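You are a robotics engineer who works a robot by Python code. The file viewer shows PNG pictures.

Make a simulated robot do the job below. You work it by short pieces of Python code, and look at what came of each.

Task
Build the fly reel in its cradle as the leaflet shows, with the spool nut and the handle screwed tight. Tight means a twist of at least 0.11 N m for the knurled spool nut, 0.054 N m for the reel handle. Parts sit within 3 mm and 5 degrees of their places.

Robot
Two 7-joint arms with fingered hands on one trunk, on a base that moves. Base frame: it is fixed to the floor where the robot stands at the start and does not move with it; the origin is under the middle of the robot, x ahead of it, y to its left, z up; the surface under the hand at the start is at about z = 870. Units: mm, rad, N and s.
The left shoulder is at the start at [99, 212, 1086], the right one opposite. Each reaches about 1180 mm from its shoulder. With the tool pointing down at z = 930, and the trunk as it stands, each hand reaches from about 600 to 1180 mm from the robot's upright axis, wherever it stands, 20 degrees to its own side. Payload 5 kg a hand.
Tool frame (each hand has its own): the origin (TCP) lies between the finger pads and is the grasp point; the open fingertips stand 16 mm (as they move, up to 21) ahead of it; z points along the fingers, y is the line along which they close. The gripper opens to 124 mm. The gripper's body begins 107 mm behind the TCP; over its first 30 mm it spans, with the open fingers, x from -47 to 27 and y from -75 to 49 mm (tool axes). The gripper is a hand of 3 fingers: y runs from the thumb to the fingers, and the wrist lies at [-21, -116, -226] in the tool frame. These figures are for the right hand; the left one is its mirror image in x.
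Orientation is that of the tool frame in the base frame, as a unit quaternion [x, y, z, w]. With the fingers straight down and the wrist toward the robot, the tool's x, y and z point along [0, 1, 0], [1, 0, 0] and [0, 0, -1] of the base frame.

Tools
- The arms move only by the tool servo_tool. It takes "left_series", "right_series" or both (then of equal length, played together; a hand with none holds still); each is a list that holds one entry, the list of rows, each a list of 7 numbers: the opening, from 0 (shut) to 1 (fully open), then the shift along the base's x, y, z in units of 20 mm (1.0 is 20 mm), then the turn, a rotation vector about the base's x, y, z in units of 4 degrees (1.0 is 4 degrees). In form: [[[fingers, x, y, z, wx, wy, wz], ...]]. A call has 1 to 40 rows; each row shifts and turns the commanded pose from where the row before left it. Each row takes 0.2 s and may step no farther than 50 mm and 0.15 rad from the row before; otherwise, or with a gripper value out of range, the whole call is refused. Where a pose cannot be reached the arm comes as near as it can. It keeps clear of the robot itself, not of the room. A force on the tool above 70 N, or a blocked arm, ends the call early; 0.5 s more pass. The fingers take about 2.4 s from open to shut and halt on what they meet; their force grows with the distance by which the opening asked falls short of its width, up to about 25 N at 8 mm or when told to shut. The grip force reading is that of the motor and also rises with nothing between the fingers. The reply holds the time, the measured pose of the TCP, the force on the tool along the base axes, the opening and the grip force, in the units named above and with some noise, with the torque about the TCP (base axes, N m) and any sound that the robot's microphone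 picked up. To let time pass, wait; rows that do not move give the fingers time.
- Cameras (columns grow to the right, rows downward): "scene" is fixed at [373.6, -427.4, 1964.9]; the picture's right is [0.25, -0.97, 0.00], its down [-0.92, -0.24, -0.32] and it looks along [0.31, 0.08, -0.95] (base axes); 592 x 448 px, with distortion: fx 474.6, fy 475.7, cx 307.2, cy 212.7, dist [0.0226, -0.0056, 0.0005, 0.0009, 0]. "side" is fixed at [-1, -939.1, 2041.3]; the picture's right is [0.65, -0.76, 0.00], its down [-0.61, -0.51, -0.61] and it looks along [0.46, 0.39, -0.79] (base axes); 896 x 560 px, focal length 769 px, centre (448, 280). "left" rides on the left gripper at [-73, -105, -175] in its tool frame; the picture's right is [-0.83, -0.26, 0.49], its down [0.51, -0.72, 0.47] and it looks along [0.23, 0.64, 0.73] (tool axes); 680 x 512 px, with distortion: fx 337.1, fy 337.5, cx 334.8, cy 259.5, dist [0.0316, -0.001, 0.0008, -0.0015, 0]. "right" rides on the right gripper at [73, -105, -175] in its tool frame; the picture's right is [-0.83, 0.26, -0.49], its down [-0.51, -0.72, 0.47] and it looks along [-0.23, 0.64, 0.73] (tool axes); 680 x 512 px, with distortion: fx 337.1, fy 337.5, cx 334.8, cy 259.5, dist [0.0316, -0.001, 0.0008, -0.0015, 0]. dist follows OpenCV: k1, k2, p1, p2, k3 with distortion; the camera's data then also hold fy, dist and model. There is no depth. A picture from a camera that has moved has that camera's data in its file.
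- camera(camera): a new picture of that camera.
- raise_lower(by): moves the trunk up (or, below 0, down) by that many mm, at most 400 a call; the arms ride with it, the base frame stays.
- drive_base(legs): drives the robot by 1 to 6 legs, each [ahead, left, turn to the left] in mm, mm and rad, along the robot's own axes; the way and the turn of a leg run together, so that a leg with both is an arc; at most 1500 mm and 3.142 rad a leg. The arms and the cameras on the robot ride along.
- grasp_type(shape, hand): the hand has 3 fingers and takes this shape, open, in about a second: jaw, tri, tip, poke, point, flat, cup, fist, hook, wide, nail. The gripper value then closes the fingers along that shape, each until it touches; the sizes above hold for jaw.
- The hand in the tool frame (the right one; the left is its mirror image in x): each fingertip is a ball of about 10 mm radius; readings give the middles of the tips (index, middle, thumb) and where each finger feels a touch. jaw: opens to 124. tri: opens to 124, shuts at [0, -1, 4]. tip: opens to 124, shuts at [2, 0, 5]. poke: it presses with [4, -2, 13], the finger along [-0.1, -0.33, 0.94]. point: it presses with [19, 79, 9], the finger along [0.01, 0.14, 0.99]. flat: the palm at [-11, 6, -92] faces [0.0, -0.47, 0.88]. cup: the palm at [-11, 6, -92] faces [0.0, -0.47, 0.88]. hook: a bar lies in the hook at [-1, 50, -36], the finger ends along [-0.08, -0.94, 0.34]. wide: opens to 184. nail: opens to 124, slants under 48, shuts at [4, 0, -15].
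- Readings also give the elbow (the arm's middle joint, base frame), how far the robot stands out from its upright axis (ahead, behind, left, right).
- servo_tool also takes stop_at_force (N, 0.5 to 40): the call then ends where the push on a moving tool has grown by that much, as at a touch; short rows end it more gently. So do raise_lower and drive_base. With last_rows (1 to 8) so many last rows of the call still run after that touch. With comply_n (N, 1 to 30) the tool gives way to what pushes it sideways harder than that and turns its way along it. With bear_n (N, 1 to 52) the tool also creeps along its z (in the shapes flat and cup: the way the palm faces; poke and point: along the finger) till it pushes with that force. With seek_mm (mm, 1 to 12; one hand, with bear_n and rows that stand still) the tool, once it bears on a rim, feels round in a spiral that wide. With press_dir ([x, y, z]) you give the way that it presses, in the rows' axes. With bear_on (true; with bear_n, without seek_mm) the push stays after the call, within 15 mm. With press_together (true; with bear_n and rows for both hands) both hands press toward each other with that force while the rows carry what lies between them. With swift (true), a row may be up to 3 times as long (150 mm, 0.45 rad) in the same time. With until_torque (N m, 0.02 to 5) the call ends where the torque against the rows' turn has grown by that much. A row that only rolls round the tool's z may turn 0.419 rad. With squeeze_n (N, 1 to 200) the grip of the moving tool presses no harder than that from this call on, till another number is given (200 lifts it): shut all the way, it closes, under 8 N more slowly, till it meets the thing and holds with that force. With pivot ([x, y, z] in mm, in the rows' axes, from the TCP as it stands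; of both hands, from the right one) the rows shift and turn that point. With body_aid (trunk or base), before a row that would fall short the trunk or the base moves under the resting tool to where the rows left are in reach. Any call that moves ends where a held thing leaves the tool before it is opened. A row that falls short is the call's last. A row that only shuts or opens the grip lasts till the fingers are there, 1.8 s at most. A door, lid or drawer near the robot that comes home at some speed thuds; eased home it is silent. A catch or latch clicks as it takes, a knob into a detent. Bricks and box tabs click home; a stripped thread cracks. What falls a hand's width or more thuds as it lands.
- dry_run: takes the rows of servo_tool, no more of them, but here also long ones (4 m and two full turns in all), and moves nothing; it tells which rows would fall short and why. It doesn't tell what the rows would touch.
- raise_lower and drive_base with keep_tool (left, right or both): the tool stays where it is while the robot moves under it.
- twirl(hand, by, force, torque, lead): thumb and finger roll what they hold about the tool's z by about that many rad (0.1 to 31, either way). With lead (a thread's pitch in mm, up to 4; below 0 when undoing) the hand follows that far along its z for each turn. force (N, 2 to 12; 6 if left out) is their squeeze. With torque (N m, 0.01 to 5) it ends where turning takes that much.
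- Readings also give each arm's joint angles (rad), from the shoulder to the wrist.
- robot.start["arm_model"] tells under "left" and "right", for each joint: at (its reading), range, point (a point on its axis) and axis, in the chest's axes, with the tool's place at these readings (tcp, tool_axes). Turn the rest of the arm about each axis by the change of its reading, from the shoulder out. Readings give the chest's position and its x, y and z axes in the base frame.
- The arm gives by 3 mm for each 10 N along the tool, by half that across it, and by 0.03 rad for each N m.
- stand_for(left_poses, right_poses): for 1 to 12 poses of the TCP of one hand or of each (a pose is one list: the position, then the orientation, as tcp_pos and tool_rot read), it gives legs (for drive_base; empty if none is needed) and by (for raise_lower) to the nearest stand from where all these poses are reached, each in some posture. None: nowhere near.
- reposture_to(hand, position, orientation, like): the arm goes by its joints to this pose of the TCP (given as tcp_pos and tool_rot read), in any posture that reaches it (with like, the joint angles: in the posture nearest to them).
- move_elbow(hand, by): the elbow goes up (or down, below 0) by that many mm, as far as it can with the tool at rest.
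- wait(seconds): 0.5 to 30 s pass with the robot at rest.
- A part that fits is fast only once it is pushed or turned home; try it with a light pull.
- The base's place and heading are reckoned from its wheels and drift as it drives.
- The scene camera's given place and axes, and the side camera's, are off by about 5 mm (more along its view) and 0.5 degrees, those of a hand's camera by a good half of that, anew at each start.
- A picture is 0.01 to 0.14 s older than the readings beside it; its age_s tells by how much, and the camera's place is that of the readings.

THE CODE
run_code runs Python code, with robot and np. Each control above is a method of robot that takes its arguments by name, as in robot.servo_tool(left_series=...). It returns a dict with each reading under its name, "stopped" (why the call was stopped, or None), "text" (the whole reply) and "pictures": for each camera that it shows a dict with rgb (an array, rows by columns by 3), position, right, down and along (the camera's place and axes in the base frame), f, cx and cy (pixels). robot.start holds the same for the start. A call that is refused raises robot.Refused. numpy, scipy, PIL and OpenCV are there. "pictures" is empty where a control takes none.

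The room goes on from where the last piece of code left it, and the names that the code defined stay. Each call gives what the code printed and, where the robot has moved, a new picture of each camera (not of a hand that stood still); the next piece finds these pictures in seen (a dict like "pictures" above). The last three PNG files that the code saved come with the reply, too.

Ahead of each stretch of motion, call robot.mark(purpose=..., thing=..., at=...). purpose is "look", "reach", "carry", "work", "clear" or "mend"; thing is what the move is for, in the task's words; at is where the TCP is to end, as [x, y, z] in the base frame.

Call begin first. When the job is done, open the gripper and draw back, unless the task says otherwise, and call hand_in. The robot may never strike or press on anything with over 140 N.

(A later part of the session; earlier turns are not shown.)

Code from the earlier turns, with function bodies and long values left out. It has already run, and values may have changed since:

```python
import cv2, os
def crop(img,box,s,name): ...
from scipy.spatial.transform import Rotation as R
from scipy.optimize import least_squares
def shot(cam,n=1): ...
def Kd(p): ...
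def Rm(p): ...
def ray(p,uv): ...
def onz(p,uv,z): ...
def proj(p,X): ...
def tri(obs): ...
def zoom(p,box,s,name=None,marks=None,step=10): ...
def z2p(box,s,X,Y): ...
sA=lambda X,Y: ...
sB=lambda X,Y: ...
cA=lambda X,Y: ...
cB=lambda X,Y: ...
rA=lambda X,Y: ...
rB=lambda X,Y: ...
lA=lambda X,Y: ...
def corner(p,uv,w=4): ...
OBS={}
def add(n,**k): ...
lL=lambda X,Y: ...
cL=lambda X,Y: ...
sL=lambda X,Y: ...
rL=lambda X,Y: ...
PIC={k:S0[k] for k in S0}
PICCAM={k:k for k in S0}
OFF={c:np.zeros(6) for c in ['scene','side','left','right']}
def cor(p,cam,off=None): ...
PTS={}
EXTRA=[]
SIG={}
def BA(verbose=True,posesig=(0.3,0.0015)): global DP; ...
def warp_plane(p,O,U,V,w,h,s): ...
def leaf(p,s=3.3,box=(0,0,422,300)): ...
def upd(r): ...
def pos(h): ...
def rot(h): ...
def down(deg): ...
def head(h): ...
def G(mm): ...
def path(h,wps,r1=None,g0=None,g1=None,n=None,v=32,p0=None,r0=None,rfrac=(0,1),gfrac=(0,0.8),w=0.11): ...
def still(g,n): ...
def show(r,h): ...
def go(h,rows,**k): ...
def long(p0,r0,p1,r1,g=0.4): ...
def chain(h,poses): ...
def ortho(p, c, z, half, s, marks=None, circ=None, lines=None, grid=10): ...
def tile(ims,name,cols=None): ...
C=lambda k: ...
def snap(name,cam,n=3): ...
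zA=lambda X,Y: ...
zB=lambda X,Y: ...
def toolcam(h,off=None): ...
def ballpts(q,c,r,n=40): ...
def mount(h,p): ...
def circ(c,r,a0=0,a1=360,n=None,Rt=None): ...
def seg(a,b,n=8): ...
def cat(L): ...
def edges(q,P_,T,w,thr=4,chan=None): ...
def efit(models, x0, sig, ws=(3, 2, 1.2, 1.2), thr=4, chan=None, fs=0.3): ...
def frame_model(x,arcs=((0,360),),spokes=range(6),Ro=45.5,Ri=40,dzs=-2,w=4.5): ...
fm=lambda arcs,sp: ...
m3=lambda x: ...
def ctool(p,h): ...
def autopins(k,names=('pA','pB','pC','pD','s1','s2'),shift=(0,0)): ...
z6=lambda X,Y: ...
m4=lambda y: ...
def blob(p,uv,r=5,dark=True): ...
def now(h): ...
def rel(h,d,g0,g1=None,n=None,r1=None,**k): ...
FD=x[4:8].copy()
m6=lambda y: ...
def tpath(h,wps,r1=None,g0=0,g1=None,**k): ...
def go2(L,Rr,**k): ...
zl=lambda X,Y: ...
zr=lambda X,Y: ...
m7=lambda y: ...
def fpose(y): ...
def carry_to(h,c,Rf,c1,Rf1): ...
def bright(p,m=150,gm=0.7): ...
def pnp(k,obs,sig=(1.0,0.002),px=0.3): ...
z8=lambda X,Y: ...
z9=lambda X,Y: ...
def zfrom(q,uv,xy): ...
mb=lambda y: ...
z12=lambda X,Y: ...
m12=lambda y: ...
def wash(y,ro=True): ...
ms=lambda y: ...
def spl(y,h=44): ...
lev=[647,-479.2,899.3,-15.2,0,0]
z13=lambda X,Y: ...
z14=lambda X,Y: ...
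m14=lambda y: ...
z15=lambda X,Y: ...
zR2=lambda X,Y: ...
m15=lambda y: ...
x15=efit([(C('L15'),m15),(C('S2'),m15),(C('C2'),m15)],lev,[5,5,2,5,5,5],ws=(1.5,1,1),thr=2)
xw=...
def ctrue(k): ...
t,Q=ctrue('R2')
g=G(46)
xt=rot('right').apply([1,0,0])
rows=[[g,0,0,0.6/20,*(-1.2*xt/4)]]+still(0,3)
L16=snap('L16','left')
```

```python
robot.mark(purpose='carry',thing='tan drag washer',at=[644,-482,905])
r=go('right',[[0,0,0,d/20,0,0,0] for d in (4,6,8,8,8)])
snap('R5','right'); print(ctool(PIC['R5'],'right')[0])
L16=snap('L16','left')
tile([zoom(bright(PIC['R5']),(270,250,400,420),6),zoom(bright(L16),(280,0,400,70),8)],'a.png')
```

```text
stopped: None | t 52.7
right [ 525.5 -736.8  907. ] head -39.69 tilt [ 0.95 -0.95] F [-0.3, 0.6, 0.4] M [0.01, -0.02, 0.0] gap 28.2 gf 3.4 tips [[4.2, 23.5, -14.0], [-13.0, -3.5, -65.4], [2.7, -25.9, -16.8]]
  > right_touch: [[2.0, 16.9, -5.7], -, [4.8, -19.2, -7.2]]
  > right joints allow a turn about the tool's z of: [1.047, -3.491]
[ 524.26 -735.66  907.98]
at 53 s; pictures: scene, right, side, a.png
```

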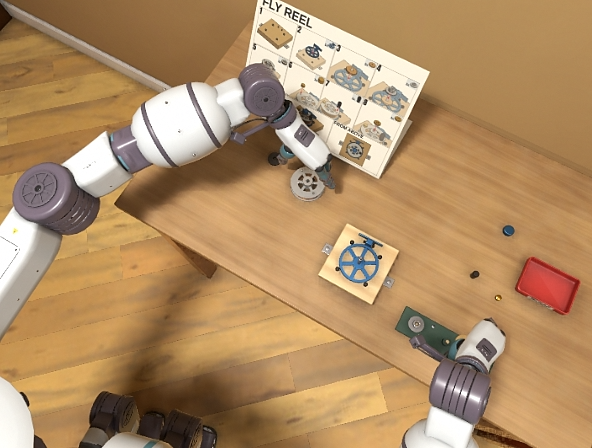

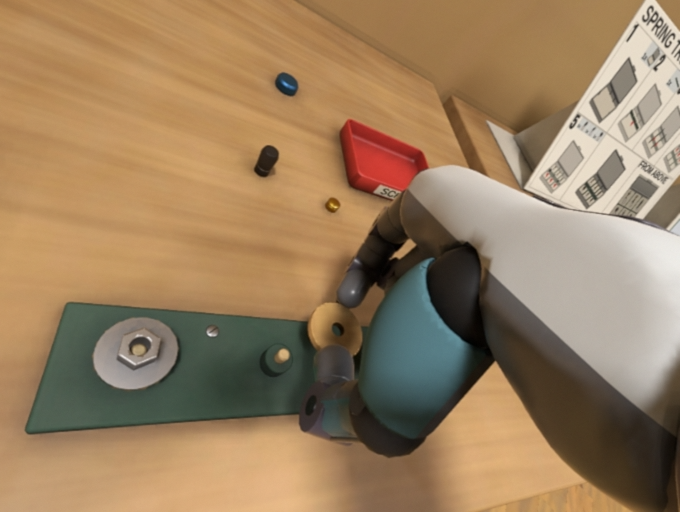

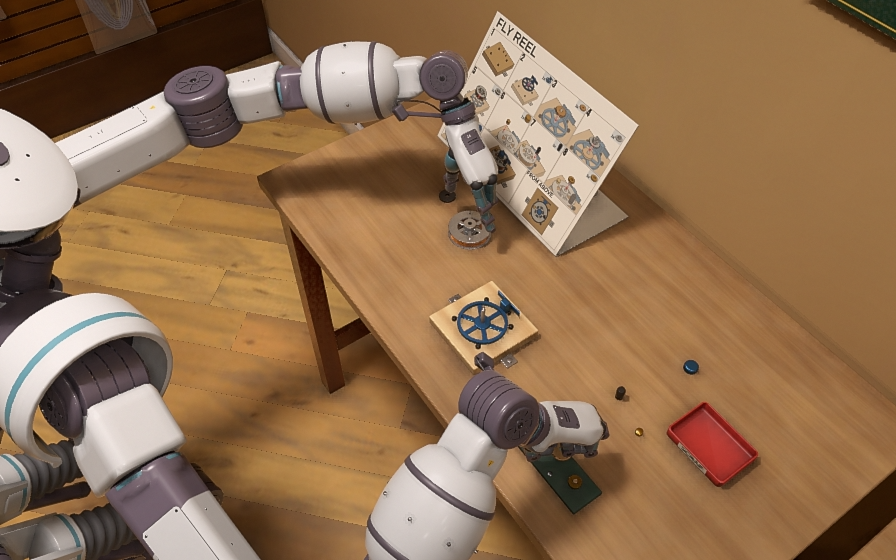

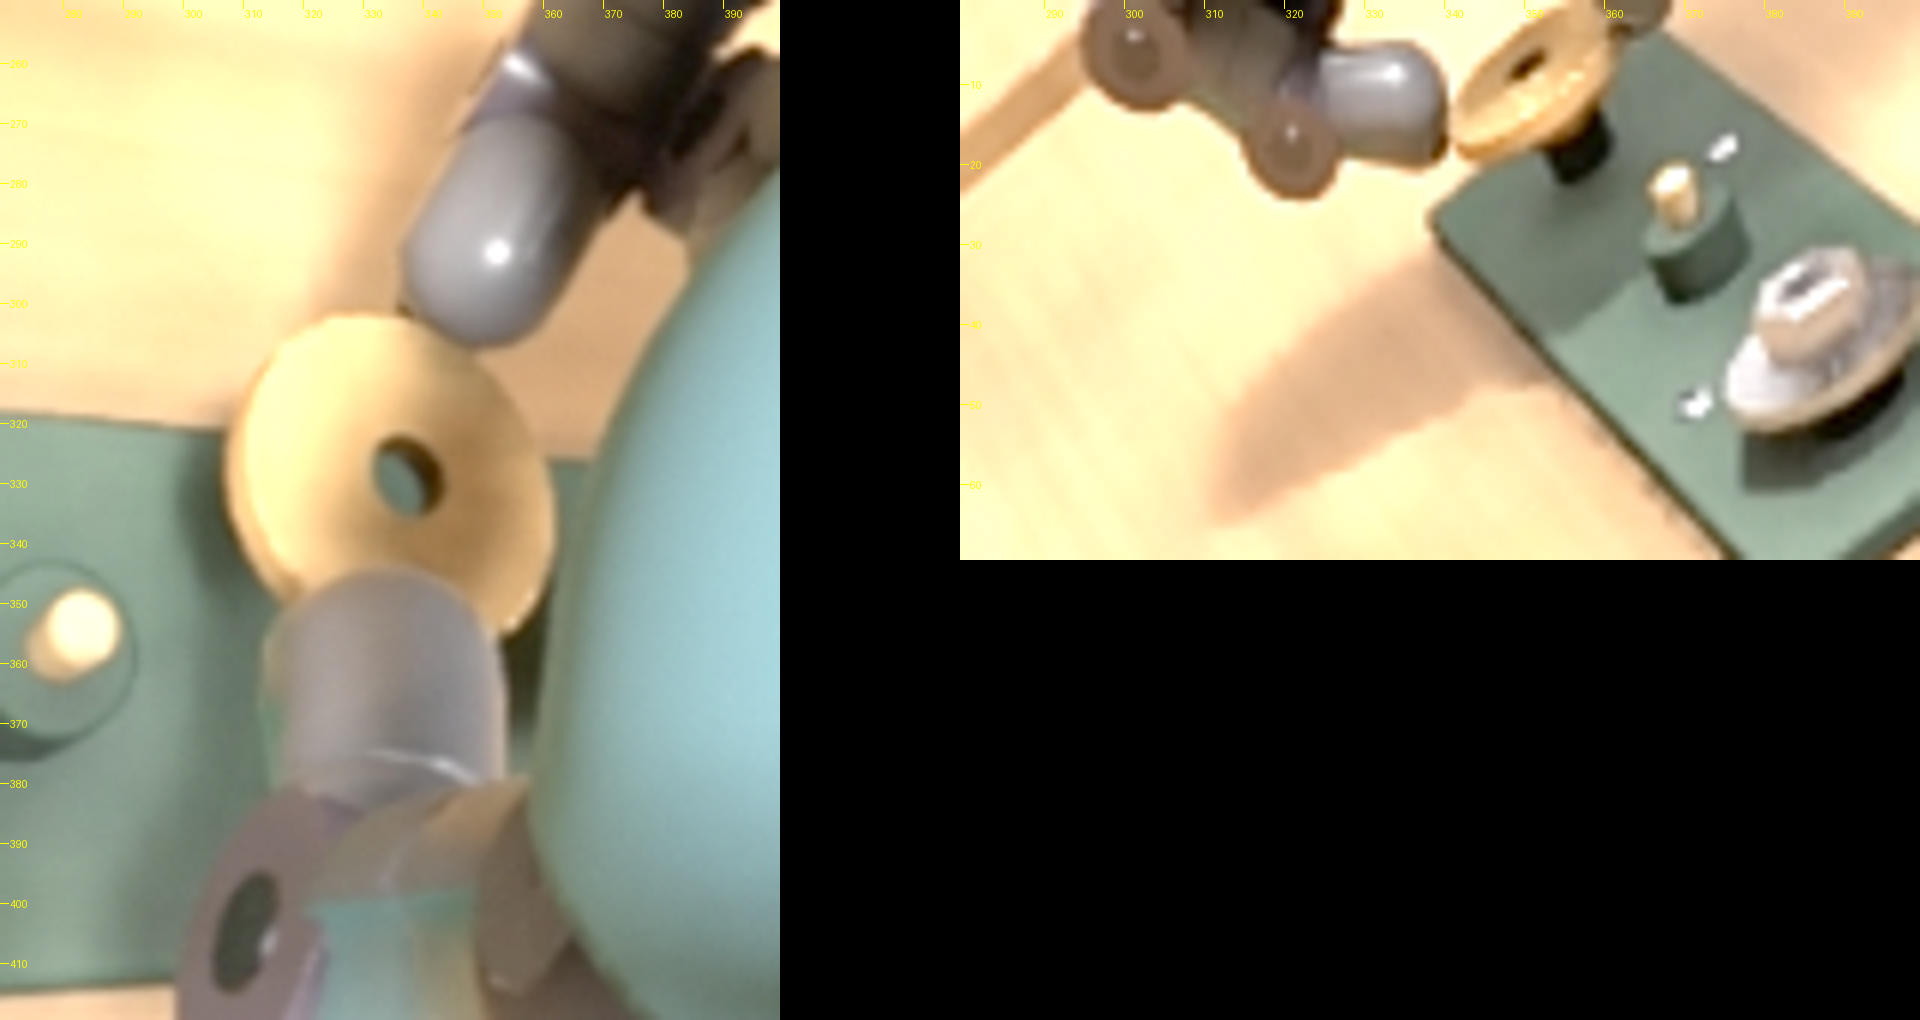

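```python
def tcam(k):
    q=toolcam(PICCAM[k]); q['rgb']=PIC[k]['rgb']; return q
def washT(y):
    Rt=R.from_euler('xy',y[3:5],degrees=True)
    return cat([circ(y[:3],17.89,-30,75,Rt=Rt),circ(y[:3],17.89,105,215,Rt=Rt),circ(y[:3],4.13,Rt=Rt,n=20)])
q=tcam('R5'); c0=onz(q,z2p((270,250),6,408,476),-8.3); print(c0)
yw=efit([(q,washT)],[*c0,0,0],[2,2,0.7,5,5],ws=(1.5,1,1),thr=2)
zoom(bright(PIC['R5']),(290,280,380,380),8,'a.png',marks=[proj(q,washT(yw)[0])])
SP=np.array([646.3,-479.3,944.8])
Q1=down(-50); t1=SP+[0,0,12]-Q1.apply(yw[:3]); print(t1)
rows=tpath('right',[[540,-700,950],[620,-530,972],t1],Q1,0,0,n=14)
d=robot.dry_run(right_series=[rows+[[0,0,0,-2.5,0,0,0]]]); print(d['text'])
```

```text
[ 3.09 -0.74 -8.3 ]
fit [ 3.18 -0.96 -8.28  3.59 -0.56] +- [0.22 0.31 0.51 0.62 0.56] n 55 med|r| 0.18
[ 644.48 -482.08  948.52]
every row is in reach
right fingertips at the last pose, as now bent (base frame): [[663.0, -498.0, 911.0], [633.0, -488.0, 962.0], [631.0, -461.0, 914.0]]
at 53 s; pictures: scene, side, a.png
```

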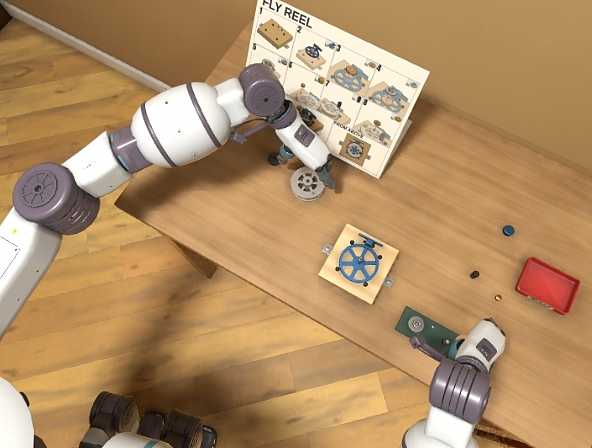

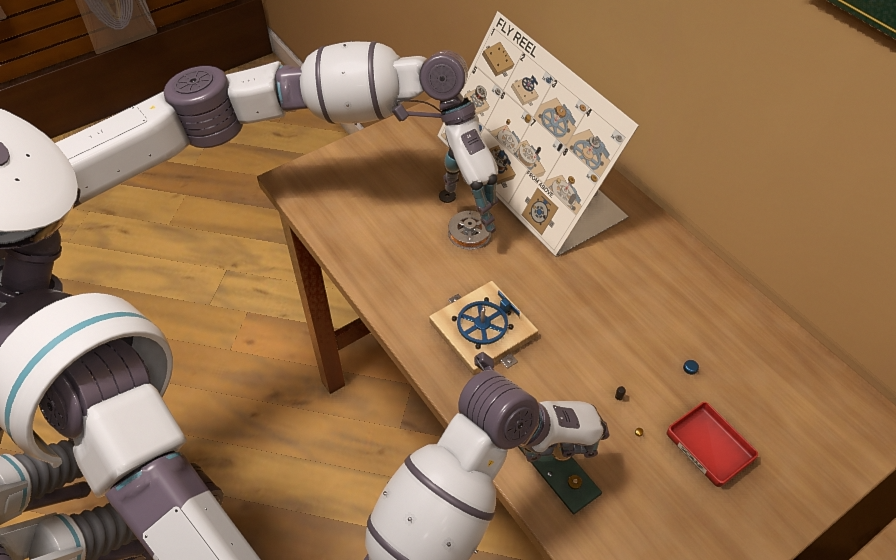

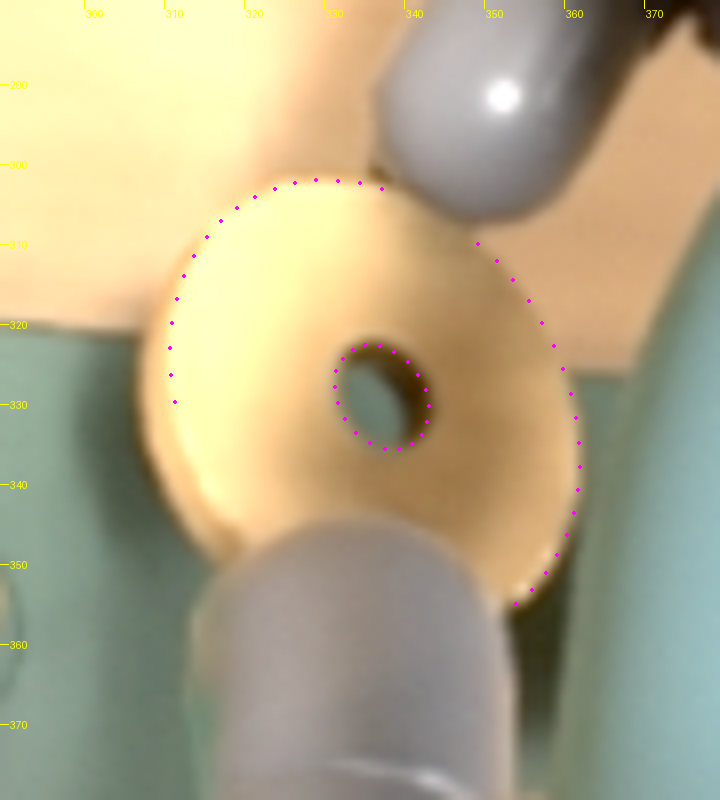

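```python
Q1=down(-50)*R.from_euler('x',-2.5,degrees=True); t1=SP+[0,0,12]-Q1.apply(yw[:3])
r=go('right',tpath('right',[[540,-700,950],[620,-530,968],t1],Q1,0,0,n=14))
snap('R6','right'); snap('L17','left'); snap('S3','side',4); print(ctool(PIC['R6'],'right')[0],t1)
ax=np.array([SP+[0,0,-k] for k in range(0,48,6)])
tile([zoom(bright(PIC['R6'],200),(230,260,400,430),5.5,marks=[proj(C('R6'),ax)]+[proj(C('R6'),PTS[n]) for n in ['pA','pB','pC','pD','s1','s2']]),zoom(bright(PIC['L17'],200),(330,40,460,180),7,marks=[proj(C('L15'),ax)])],'a.png')
```

```text
stopped: None | t 56.0
right [ 645.4 -483.7  945.4] head -49.97 tilt [ 1.43 -1.92] F [-0.7, 0.5, -0.1] M [-0.04, 0.0, -0.01] gap 27.1 gf 2.9 tips [[4.2, 23.5, -14.0], [-13.3, -3.9, -65.6], [3.0, -25.6, -15.7]]
  > right_touch: [[1.4, 16.5, -6.3], -, [4.7, -19.6, -6.5]]
  > right joints allow a turn about the tool's z of: [1.571, -4.363]
[ 644.96 -481.31  947.83] [ 644.71 -482.36  948.57]
at 56 s; pictures: scene, right, side, a.png
```

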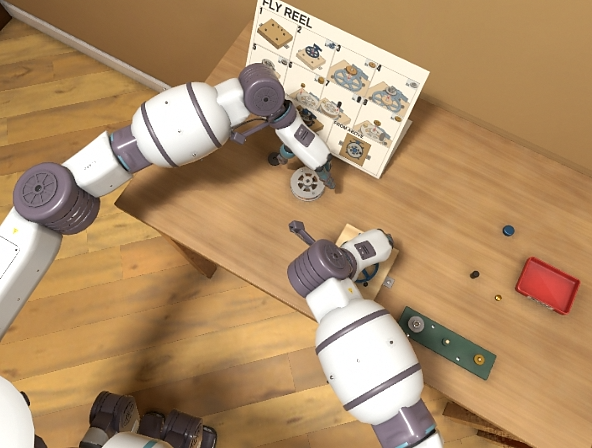

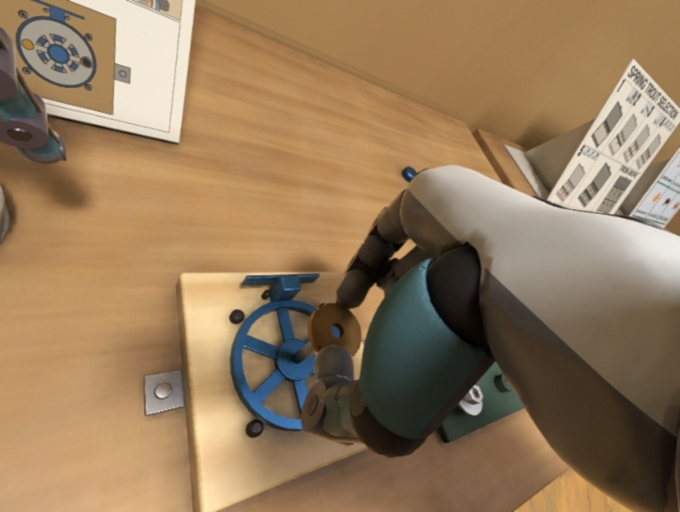

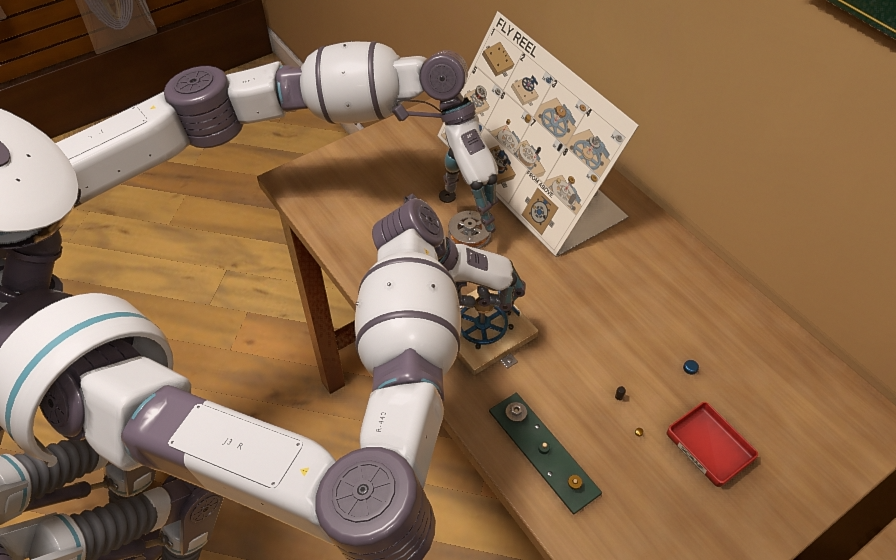

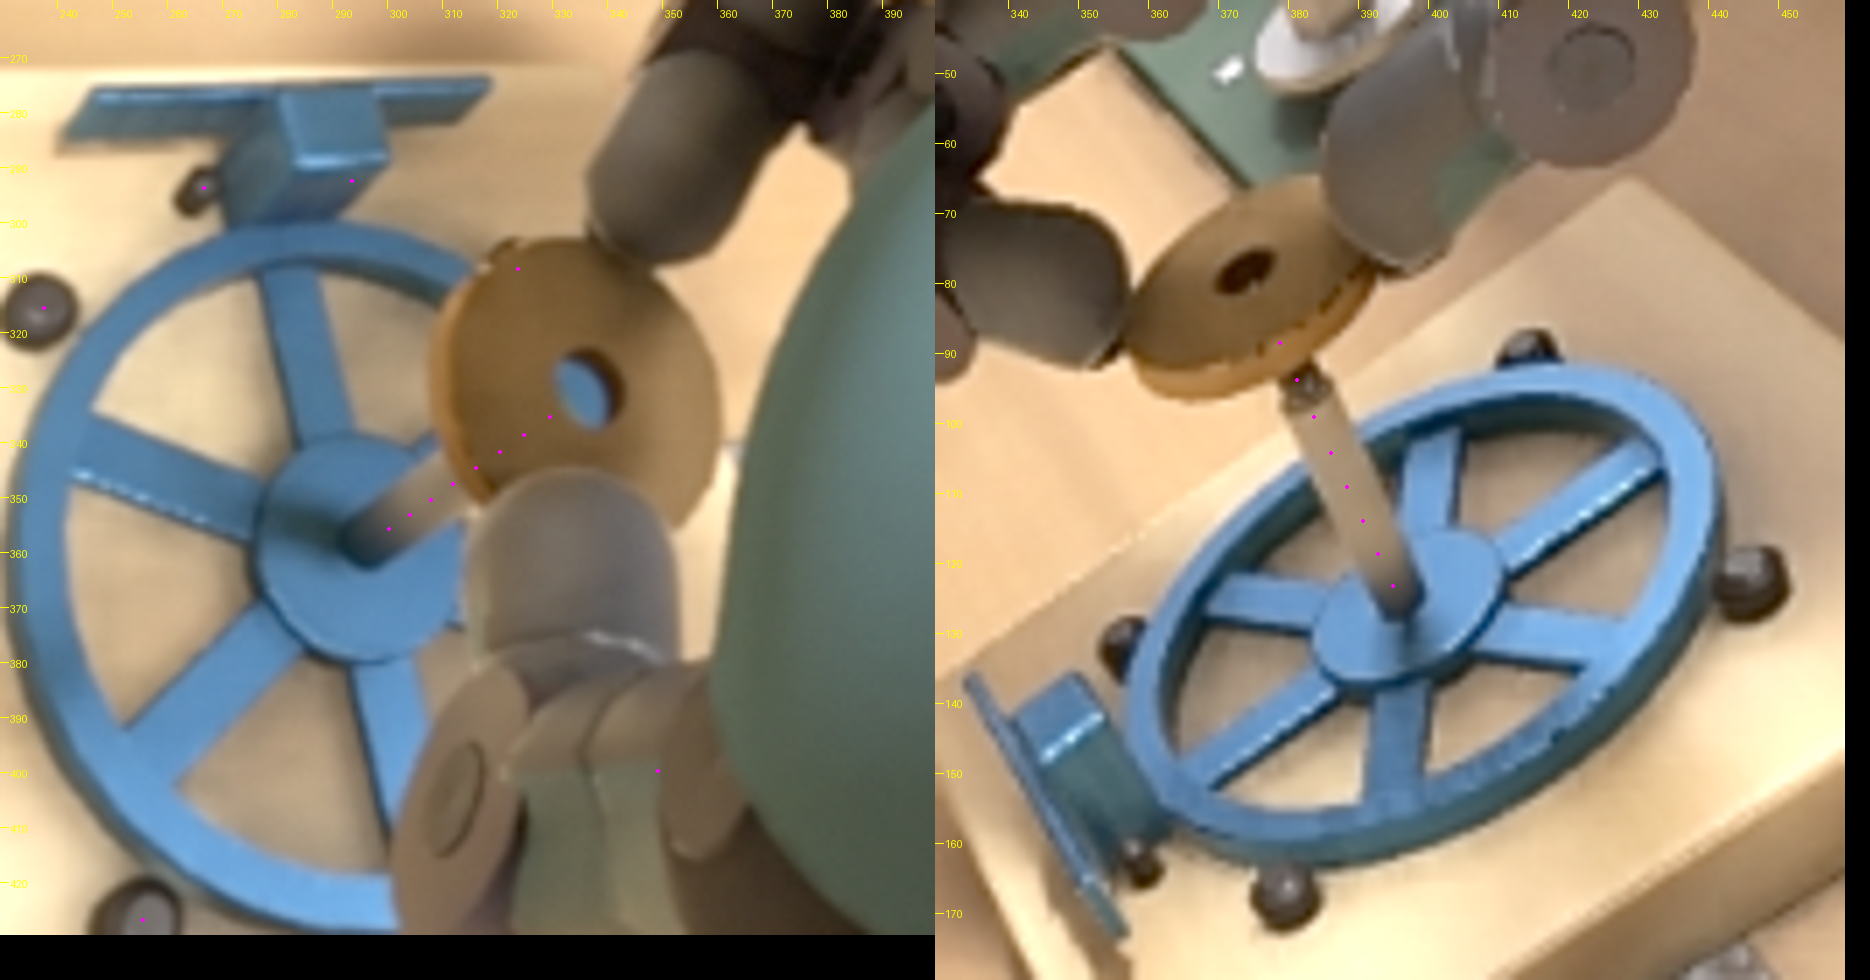

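```python
def withrgb(q,p): q=dict(q); q['rgb']=p['rgb']; return q
LV=lambda k:withrgb(C('L15'),PIC[k])
R6=PIC['R6']
add('pA',R6=blob(R6,(236.8,316),9)); add('pC',R6=blob(R6,(254.5,428),11)); add('s1',R6=z2p((230,260),5.5,197,191))
add('tabL',R6=(162.6,391.3),L15=(438.3,186.3),scene=cA(920,599),right=rA(258,786)); SIG['tabL']=0.7
add('cBL',R6=(181,273)); add('LBR',R6=(181,143)); SIG['LBR']=0.7
BA(verbose=['pA','pB','pC','pD','tabL'],posesig=(1.0,0.0015)); print(DP['R6'][:3])
def campose_fit(k,model,extra=(),sig=(1.0,0.002),ws=(2,1.2,1),thr=2):
    cam=PICCAM[k]; d=DP.get(k,np.zeros(6)).copy(); Pm,Tm=model
    X=np.array([PTS[n] for n,_ in extra]).reshape(-1,3);U=np.array([u for _,u in extra]).reshape(-1,2)
    for w in ws:
        e,n,ok=edges(cor(PIC[k],cam,OFF[cam]+d),Pm,Tm,w,thr)
        def f(d):
            q=cor(PIC[k],cam,OFF[cam]+d)
            return np.r_[((proj(q,Pm)-e)*n).sum(1)[ok]/0.6,((proj(q,X)-U).ravel()/0.3 if len(X) else []),d[:3]/sig[0],d[3:]/sig[1]]
        d=least_squares(f,d,loss='soft_l1',f_scale=1).x
    DP[k]=d; print(k,'dp',d[:3],np.degrees(d[3:]),'med',np.median(np.abs(f(d)[:ok.sum()]))*0.6)
mR=lambda y:frame_model(list(y[:6]),[(20,190)],[1,2],*FD)
x15=efit([(C('L15'),m15),(C('S2'),m15),(C('C2'),m15),(C('R6'),mR)],x15,[5,5,2,5,5,5],ws=(1,1),thr=2)
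zz=lambda X,Y:z2p((330,40),7,X-935,Y)
hole,res=tri([(C('R6'),z2p((230,260),5.5,589,388)),(LV('L17'),zz(1246,271))]); print('hole',hole,res)
SPt,res=tri([(C('L15'),z15(277,342)),(C('S2'),np.array([482.9,305.8]))]); print(SPt,res)
# spindle axis from its silhouette edges
def cyl_edges(q,c0,c1,r,n=10):
    c0=np.array(c0);c1=np.array(c1);a=(c1-c0)/np.linalg.norm(c1-c0);v=(c0+c1)/2-q['position'];s=np.cross(a,v);s/=np.linalg.norm(s)
    return cat([seg(c0+r*s,c1+r*s,n),seg(c0-r*s,c1-r*s,n)])
def spm(q,z0,z1): return (q,lambda y:cyl_edges(q,[y[0]+y[3]*(z0-920),y[1]+y[4]*(z0-920),z0],[y[0]+y[3]*(z1-920),y[1]+y[4]*(z1-920),z1],y[2]))
ys=efit([spm(C('L15'),901,932),spm(C('R6'),901,918),spm(C('S2'),903,930)],[646.5,-479.2,3.6,0,0],[2,2,1,0.006,0.006],ws=(1.5,1,1),thr=1.5)
```

```text
side rms 0.23 []
scene rms 0.28 [('spin', array([-0.4, -1.5]))]
right rms 0.24 []
L1 rms 0.23 []
L2 rms 0.21 []
L4 rms 0.11 []
L12 rms 0.5 [('cFL', array([-1.1, -0. ])), ('cFR', array([ 0.4, -1.8]))]
L15 rms 0.52 [('tabL', array([1.7, 0.4]))]
R6 rms 0.73 [('pA', array([-0.8, -1.9]))]
L7 rms 0.39 []
L14 rms 0.16 []
L13 rms 0.28 [('scr1', array([ 0.9, -0. ]))]
left rms 0.11 []
R1 rms 0.1 []
R2 rms 0.16 []
scene [ 1.39 -3.24 -8.27] [ 0.31 -0.09  0.14] +- [2.61 3.09 2.51] [0.16 0.13 0.09]
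side [-0.58 -1.18  5.69] [0.22 0.29 0.32] +- [2.67 2.71 2.79] [0.11 0.11 0.1 ]
left [ 5.08 -0.57  3.  ] [0.07 0.35 0.03] +- [1.35 1.24 1.75] [0.1  0.09 0.08]
right [ 0.72 -2.69  0.72] [-0.01  0.16 -0.06] +- [1.31 1.35 1.83] [0.12 0.12 0.1 ]
pA [ 691.26 -453.14  894.91] [0.71 0.72 2.34]
pB [ 672.48 -523.66  895.  ] [0.76 0.75 2.36]
pC [ 621.01 -434.01  894.88] [0.73 0.7  2.32]
pD [ 601.96 -504.42  894.96] [0.75 0.74 2.35]
tabL [ 667.56 -398.06  876.1 ] [0.81 0.84 2.55]
[ 0.07 -0.46 -0.88]
fit [ 646.17 -478.86  899.16  -14.07    0.11   -0.45] +- [0.05 0.06 0.06 0.11 0.1  0.11] n 635 med|r| 0.25
hole [ 646.41 -478.05  956.04] [array([ 0.13, -0.36]), array([0.25, 0.02])]
[ 646.56 -478.32  945.19] [array([-0.43,  0.11]), array([-0.21,  0.09])]
fit [ 646.59 -478.57    3.89    0.     -0.  ] +- [0.07 0.16 0.05 0.   0.01] n 60 med|r| 0.10
at 56 s; pictures: none, as the robot has not moved
```

```python
OBS['tabL']=[o for o in OBS['tabL'] if o[0]!='L15']
OBS['pA']=[o for o in OBS['pA'] if o[0]!='R6']+[('R6',z2p((230,260),5.5,41,312))]
BA(verbose=['pA','pC'],posesig=(1.0,0.0015))
hole,res=tri([(C('R6'),z2p((230,260),5.5,589,388)),(LV('L17'),zz(1246,271))]); print('hole',hole,res)
ys=efit([spm(C('L15'),901,932),spm(C('R6'),901,918),spm(C('S2'),903,930)],ys,[2,2,1,0.006,0.006],ws=(1.5,1,1),thr=1.5)
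SP=np.array([ys[0]+25*ys[3],ys[1]+25*ys[4],945.0]); dxy=SP[:2]-hole[:2]; print(SP,dxy)
rows=[[0,dxy[0]/20,dxy[1]/20,-3/20,0,0,0]]+[[0,0,0,-3/20,0,0,0]]*3
r=go('right',rows,stop_at_force=2)
snap('R7','right'); snap('L18','left'); print(ctool(PIC['R7'],'right')[0])
ax=np.array([SP+[0,0,-k] for k in range(0,48,6)])
tile([zoom(bright(PIC['R7'],200),(230,260,400,430),5.5),zoom(bright(PIC['L18'],200),(330,40,460,180),7,marks=[proj(C('L15'),ax)])],'a.png')
```

```text
side rms 0.22 []
scene rms 0.27 [('spin', array([-0.4, -1.5]))]
right rms 0.23 []
L1 rms 0.21 []
L2 rms 0.19 []
L4 rms 0.06 []
L12 rms 0.5 [('cFL', array([-1.1, -0.1])), ('cFR', array([ 0.4, -1.9]))]
L15 rms 0.24 []
R6 rms 0.26 []
L7 rms 0.38 []
L14 rms 0.17 []
L13 rms 0.28 [('scr1', array([ 0.9, -0. ]))]
left rms 0.11 []
R1 rms 0.11 []
R2 rms 0.16 []
scene [ 1.37 -3.33 -8.29] [ 0.31 -0.09  0.14] +- [2.61 3.1  2.51] [0.16 0.13 0.09]
side [-0.49 -1.31  5.66] [0.22 0.29 0.32] +- [2.67 2.71 2.79] [0.11 0.11 0.1 ]
left [ 4.99 -0.54  2.99] [0.07 0.35 0.03] +- [1.35 1.24 1.75] [0.1  0.09 0.08]
right [ 0.75 -2.58  0.78] [ 0.01  0.17 -0.04] +- [1.3  1.34 1.82] [0.12 0.12 0.11]
pA [ 691.58 -452.81  895.  ] [0.71 0.71 2.33]
pC [ 621.02 -434.01  894.99] [0.73 0.7  2.32]
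hole [ 646.21 -478.65  955.66] [array([ 0.21, -0.6 ]), array([0.41, 0.03])]
fit [ 646.4  -479.06    3.9     0.     -0.  ] +- [0.07 0.16 0.05 0.01 0.01] n 60 med|r| 0.11
[ 646.51 -479.07  945.  ] [ 0.29 -0.42]
stopped: stopped in row 4 (right hand): the force on the tool changed by as much as was asked; the commanded pose now lies on the row's line, as far along as the tool got | t 57.2
right [ 644.9 -483.3  941. ] head -49.97 tilt [ 1.54 -1.88] F [0.4, 0.1, 0.5] M [0.0, -0.01, -0.02] gap 27.2 gf 3.4 tips [[4.2, 23.5, -14.0], [-13.2, -4.4, -64.6], [3.0, -25.6, -15.7]]
  > right_touch: [[1.6, 16.1, -6.1], -, [5.7, -19.9, -5.7]]
  > right joints allow a turn about the tool's z of: [1.571, -4.363]
  > stopped in row 4 (right hand): the force on the tool changed by as much as was asked; the commanded pose now lies on the row's line, as far along as the tool got
[ 644.5  -483.73  941.86]
at 57 s; pictures: scene, right, side, a.png
```

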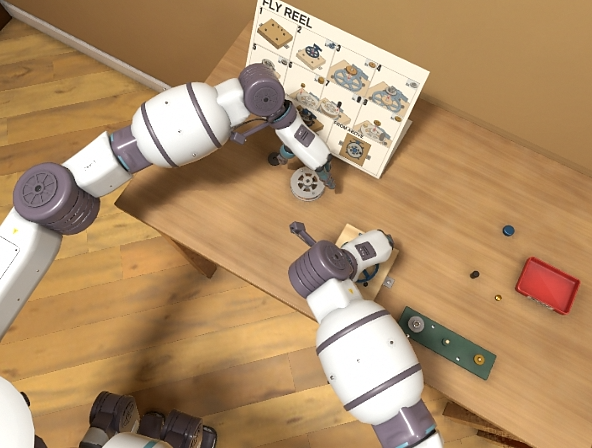

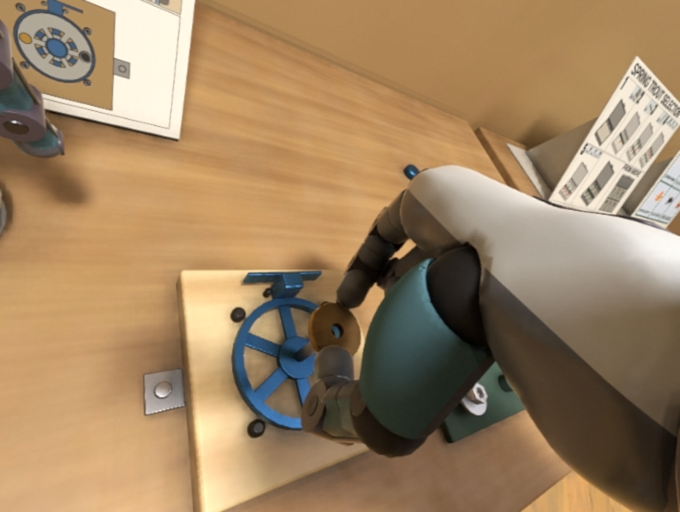

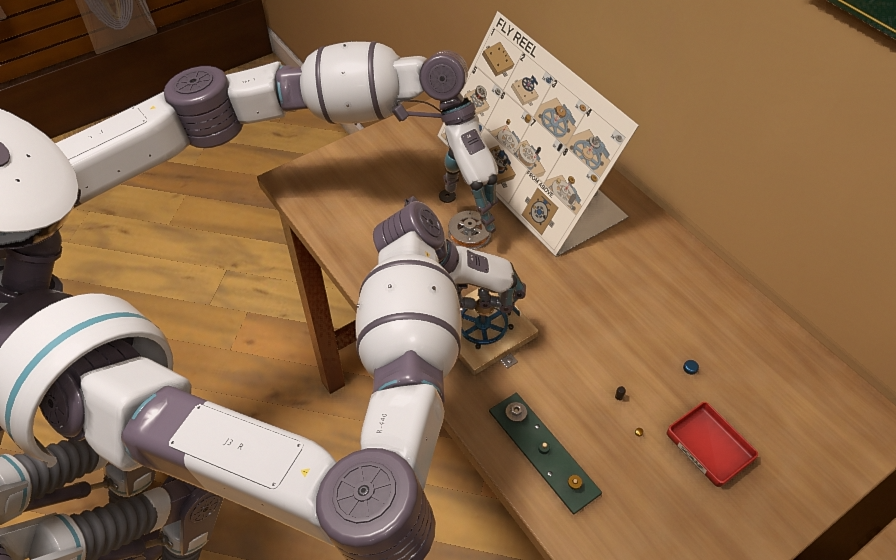

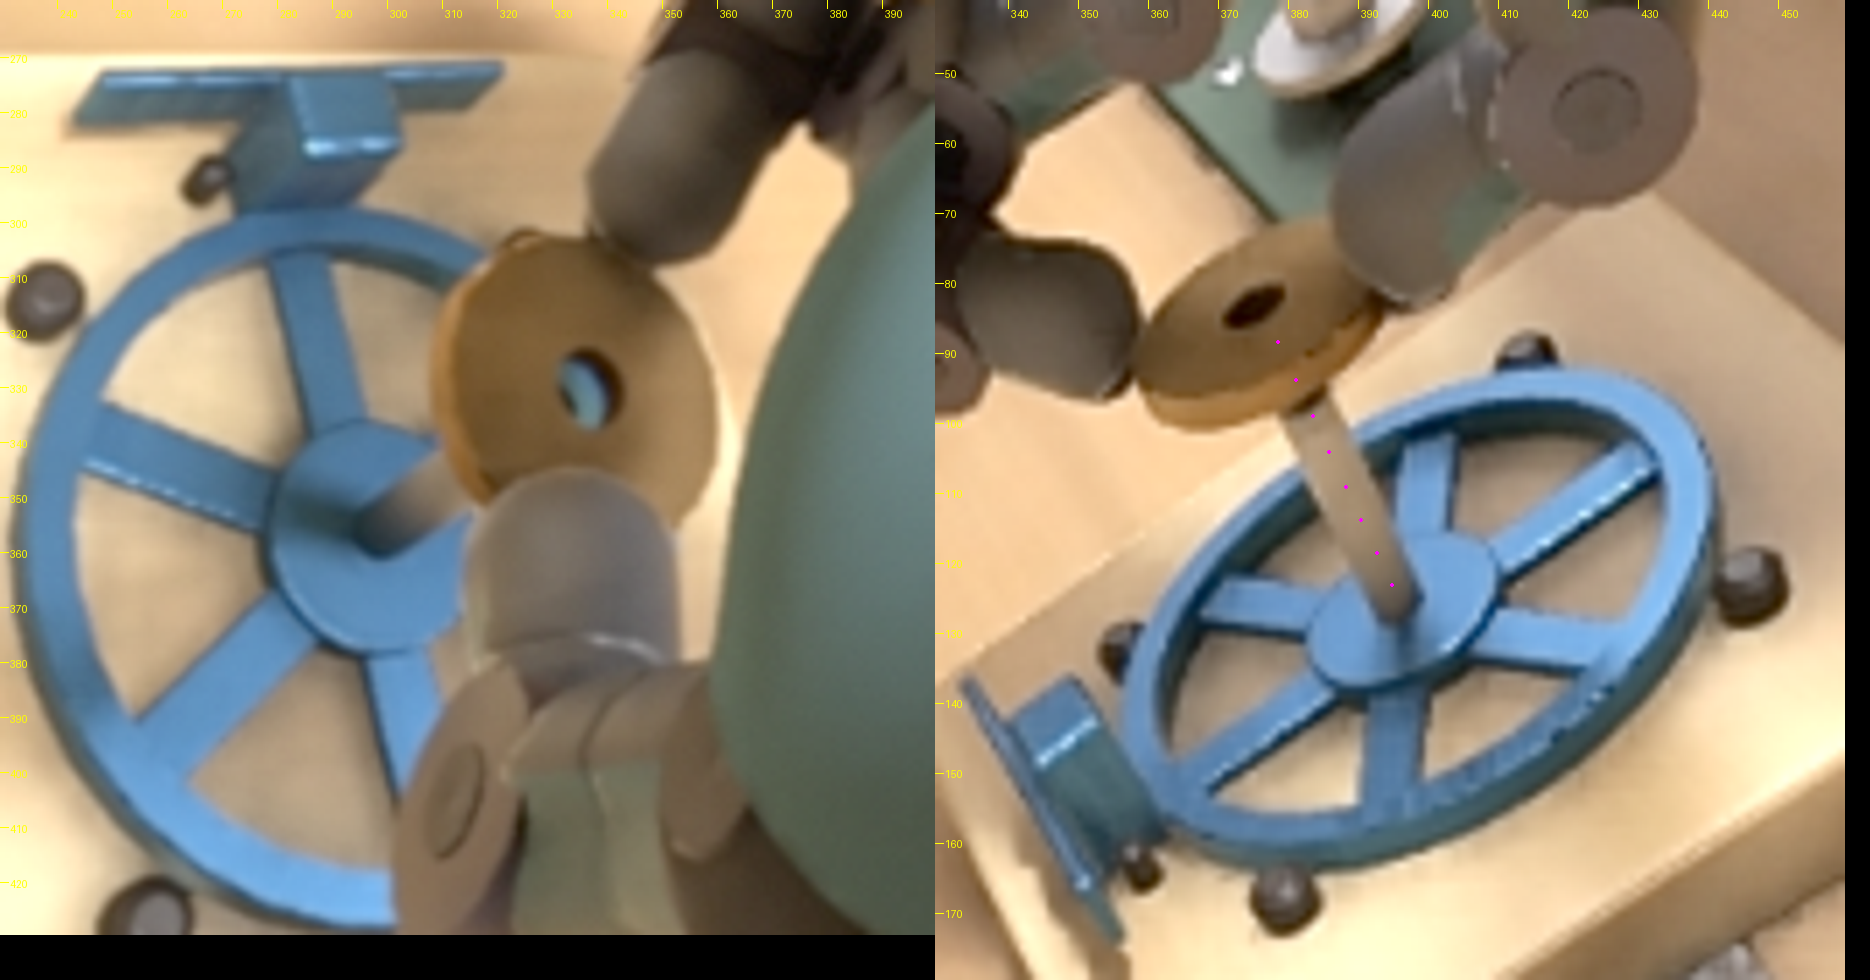

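```python
def lshift(k,ref='L15',box=(335,125,470,215)):
    x0,y0,x1,y1=box
    f=lambda p:(lambda g:(g-cv2.GaussianBlur(g,(0,0),4)))(np.log(cv2.cvtColor(p['rgb'],cv2.COLOR_RGB2GRAY).astype(np.float32)+10))[y0:y1,x0:x1]
    Wm=np.eye(2,3,dtype=np.float32)
    cc,Wm=cv2.findTransformECC(f(PIC[ref]),f(PIC[k]),Wm,cv2.MOTION_TRANSLATION,(3,100,1e-5),None,1)
    return Wm[:,2].astype(float)
def LV(k,ref='L15',box=(335,125,470,215)):
    s=lshift(k,ref,box); q=withrgb(C(ref),PIC[k]); q['cx']+=s[0]; q['cy']+=s[1]; return q
print(lshift('L17'),lshift('L18'))
hole,res=tri([(C('R6'),z2p((230,260),5.5,589,388)),(LV('L17'),zz(1246,271))]); print('hole before',hole,res)
zq=lambda X,Y:z2p((230,260),5.5,X,Y)
campose_fit('R7',mR(x15),[('pA',zq(45,300)),('s1',zq(207,180))])
hole,res=tri([(C('R7'),zq(591,388)),(LV('L18'),zz(1254,306))]); print('hole now',hole,res)
wm=lambda a,b:(lambda y:cat([circ(y[:3],17.89,*ab,Rt=R.from_euler('xy',y[3:5],degrees=True)) for ab in a]+[circ(y[:3],4.13,n=20,Rt=R.from_euler('xy',y[3:5],degrees=True))]))
yy=efit([(C('R7'),wm([(-30,80),(-140,-65)],0)),(LV('L18'),wm([(-30,110),(-170,-65)],0))],[*hole,0,0],[2,2,2,8,8],ws=(1.5,1,1),thr=2)
tile([zoom(bright(PIC['R7'],200),(295,290,375,370),10,marks=[proj(C('R7'),wm([(0,360)],0)(yy)[0]),proj(C('R7'),circ(SP,2.5,n=20)[0])]),zoom(bright(PIC['L18'],200),(345,60,405,120),13,marks=[proj(LV('L18'),wm([(0,360)],0)(yy)[0]),proj(LV('L18'),ax)])],'a.png')
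```

```text
[-0.07 -1.05] [-0.38 -0.62]
hole before [ 646.27 -479.54  954.41] [array([ 0.16, -0.46]), array([0.32, 0.03])]
R7 dp [ 0.08 -0.91 -3.89] [0.07 0.02 0.08] med 0.23037107249281386
hole now [ 646.02 -481.73  948.82] [array([ 0.11, -0.31]), array([0.21, 0.02])]
fit [ 646.13 -481.71  948.81   -0.12   -4.1 ] +- [0.08 0.14 0.11 0.32 0.43] n 110 med|r| 0.21
at 57 s; pictures: a.png
```

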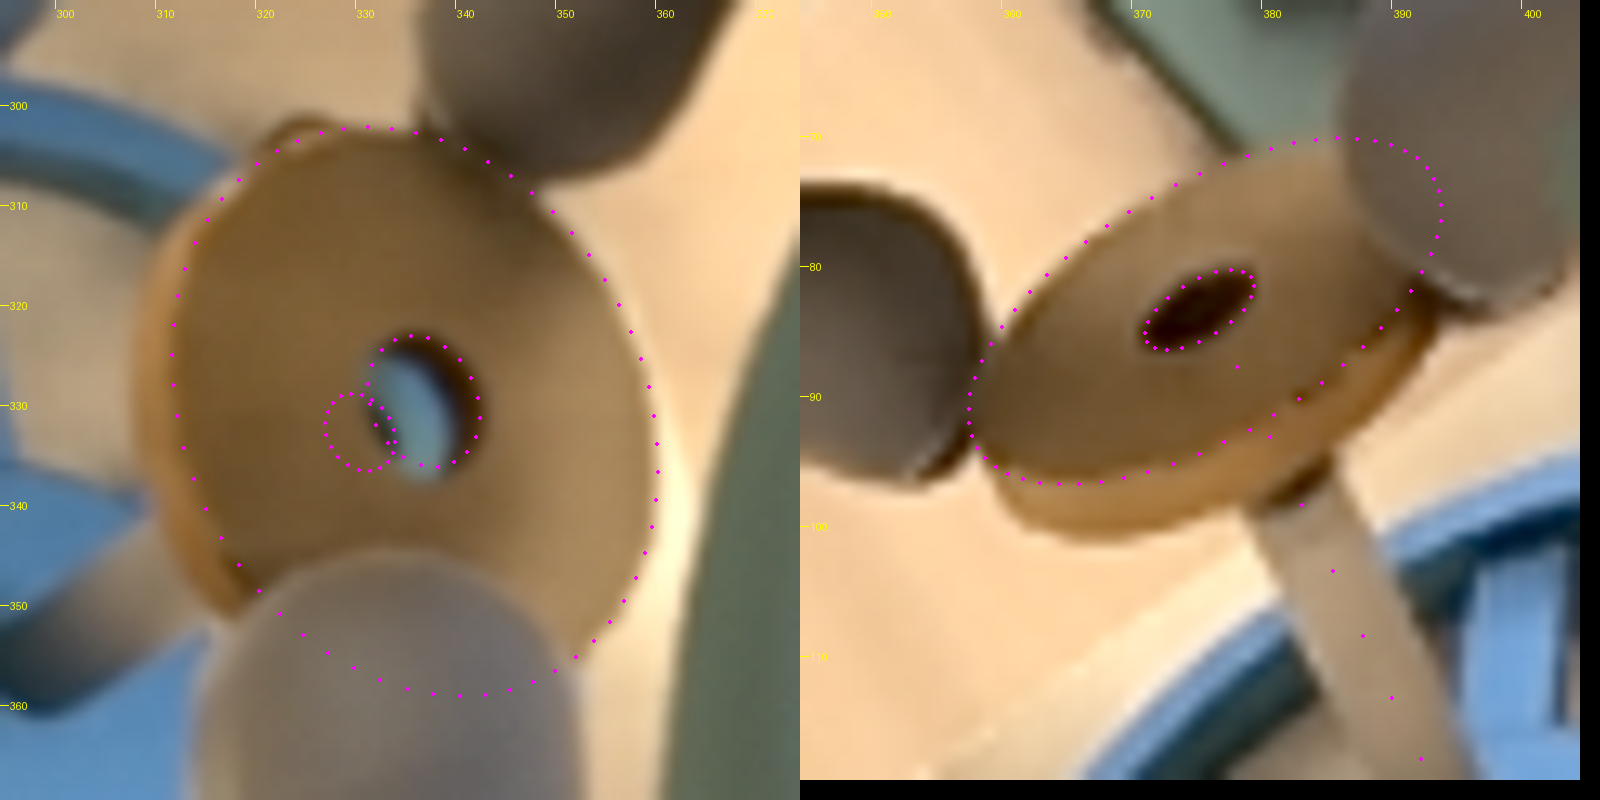

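```python
def meas_washer(kr,kl,y0,dpx):
    campose_fit(kr,mR(x15),[],ws=(3,2,1.2,1))
    y=efit([(C(kr),wm([(-30,80),(-140,-65)],0)),(LV(kl),wm([(-30,110),(-170,-65)],0))],y0,[2,2,2,8,8],ws=(2,1.5,1,1),thr=2)
    tile([zoom(bright(PIC[kr],200),(225,260,395,430),5,marks=[proj(C(kr),wm([(0,360)],0)(y)[0]),proj(C(kr),mR(x15)[0])]),zoom(bright(PIC[kl],200),(345,60,425,140),10,marks=[proj(LV(kl),wm([(0,360)],0)(y)[0]),proj(LV(kl),ax)])],'a.png')
    return y
r=go('right',[[0,0.15/20,1.3/20,0.2/20,0,0,0]]*2)
snap('R8','right'); snap('L19','left'); print(ctool(PIC['R8'],'right')[0])
DP['R8']=DP['R7']*0.5
y8=meas_washer('R8','L19',yy+[0.3,2.3,0.3,0,0],0)
```

```text
stopped: None | t 57.9
right [ 647.  -482.1  942.2] head -49.97 tilt [ 1.43 -1.92] F [0.1, -0.5, 0.4] M [-0.01, -0.03, -0.02] gap 27.2 gf 2.8 tips [[4.2, 23.5, -14.0], [-13.2, -4.4, -64.6], [3.0, -25.6, -15.7]]
  > right_touch: [[1.5, 15.8, -5.5], -, [4.2, -20.2, -5.3]]
  > right joints allow a turn about the tool's z of: [1.571, -4.363]
[ 647.34 -480.95  943.44]
R8 dp [ 0.71  1.02 -2.99] [-0.03  0.06  0.06] med 0.24725018147280559
fit [ 646.71 -478.74  950.13   -0.17   -4.52] +- [0.09 0.12 0.11 0.3  0.4 ] n 108 med|r| 0.21
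at 58 s; pictures: scene, side, a.png
```

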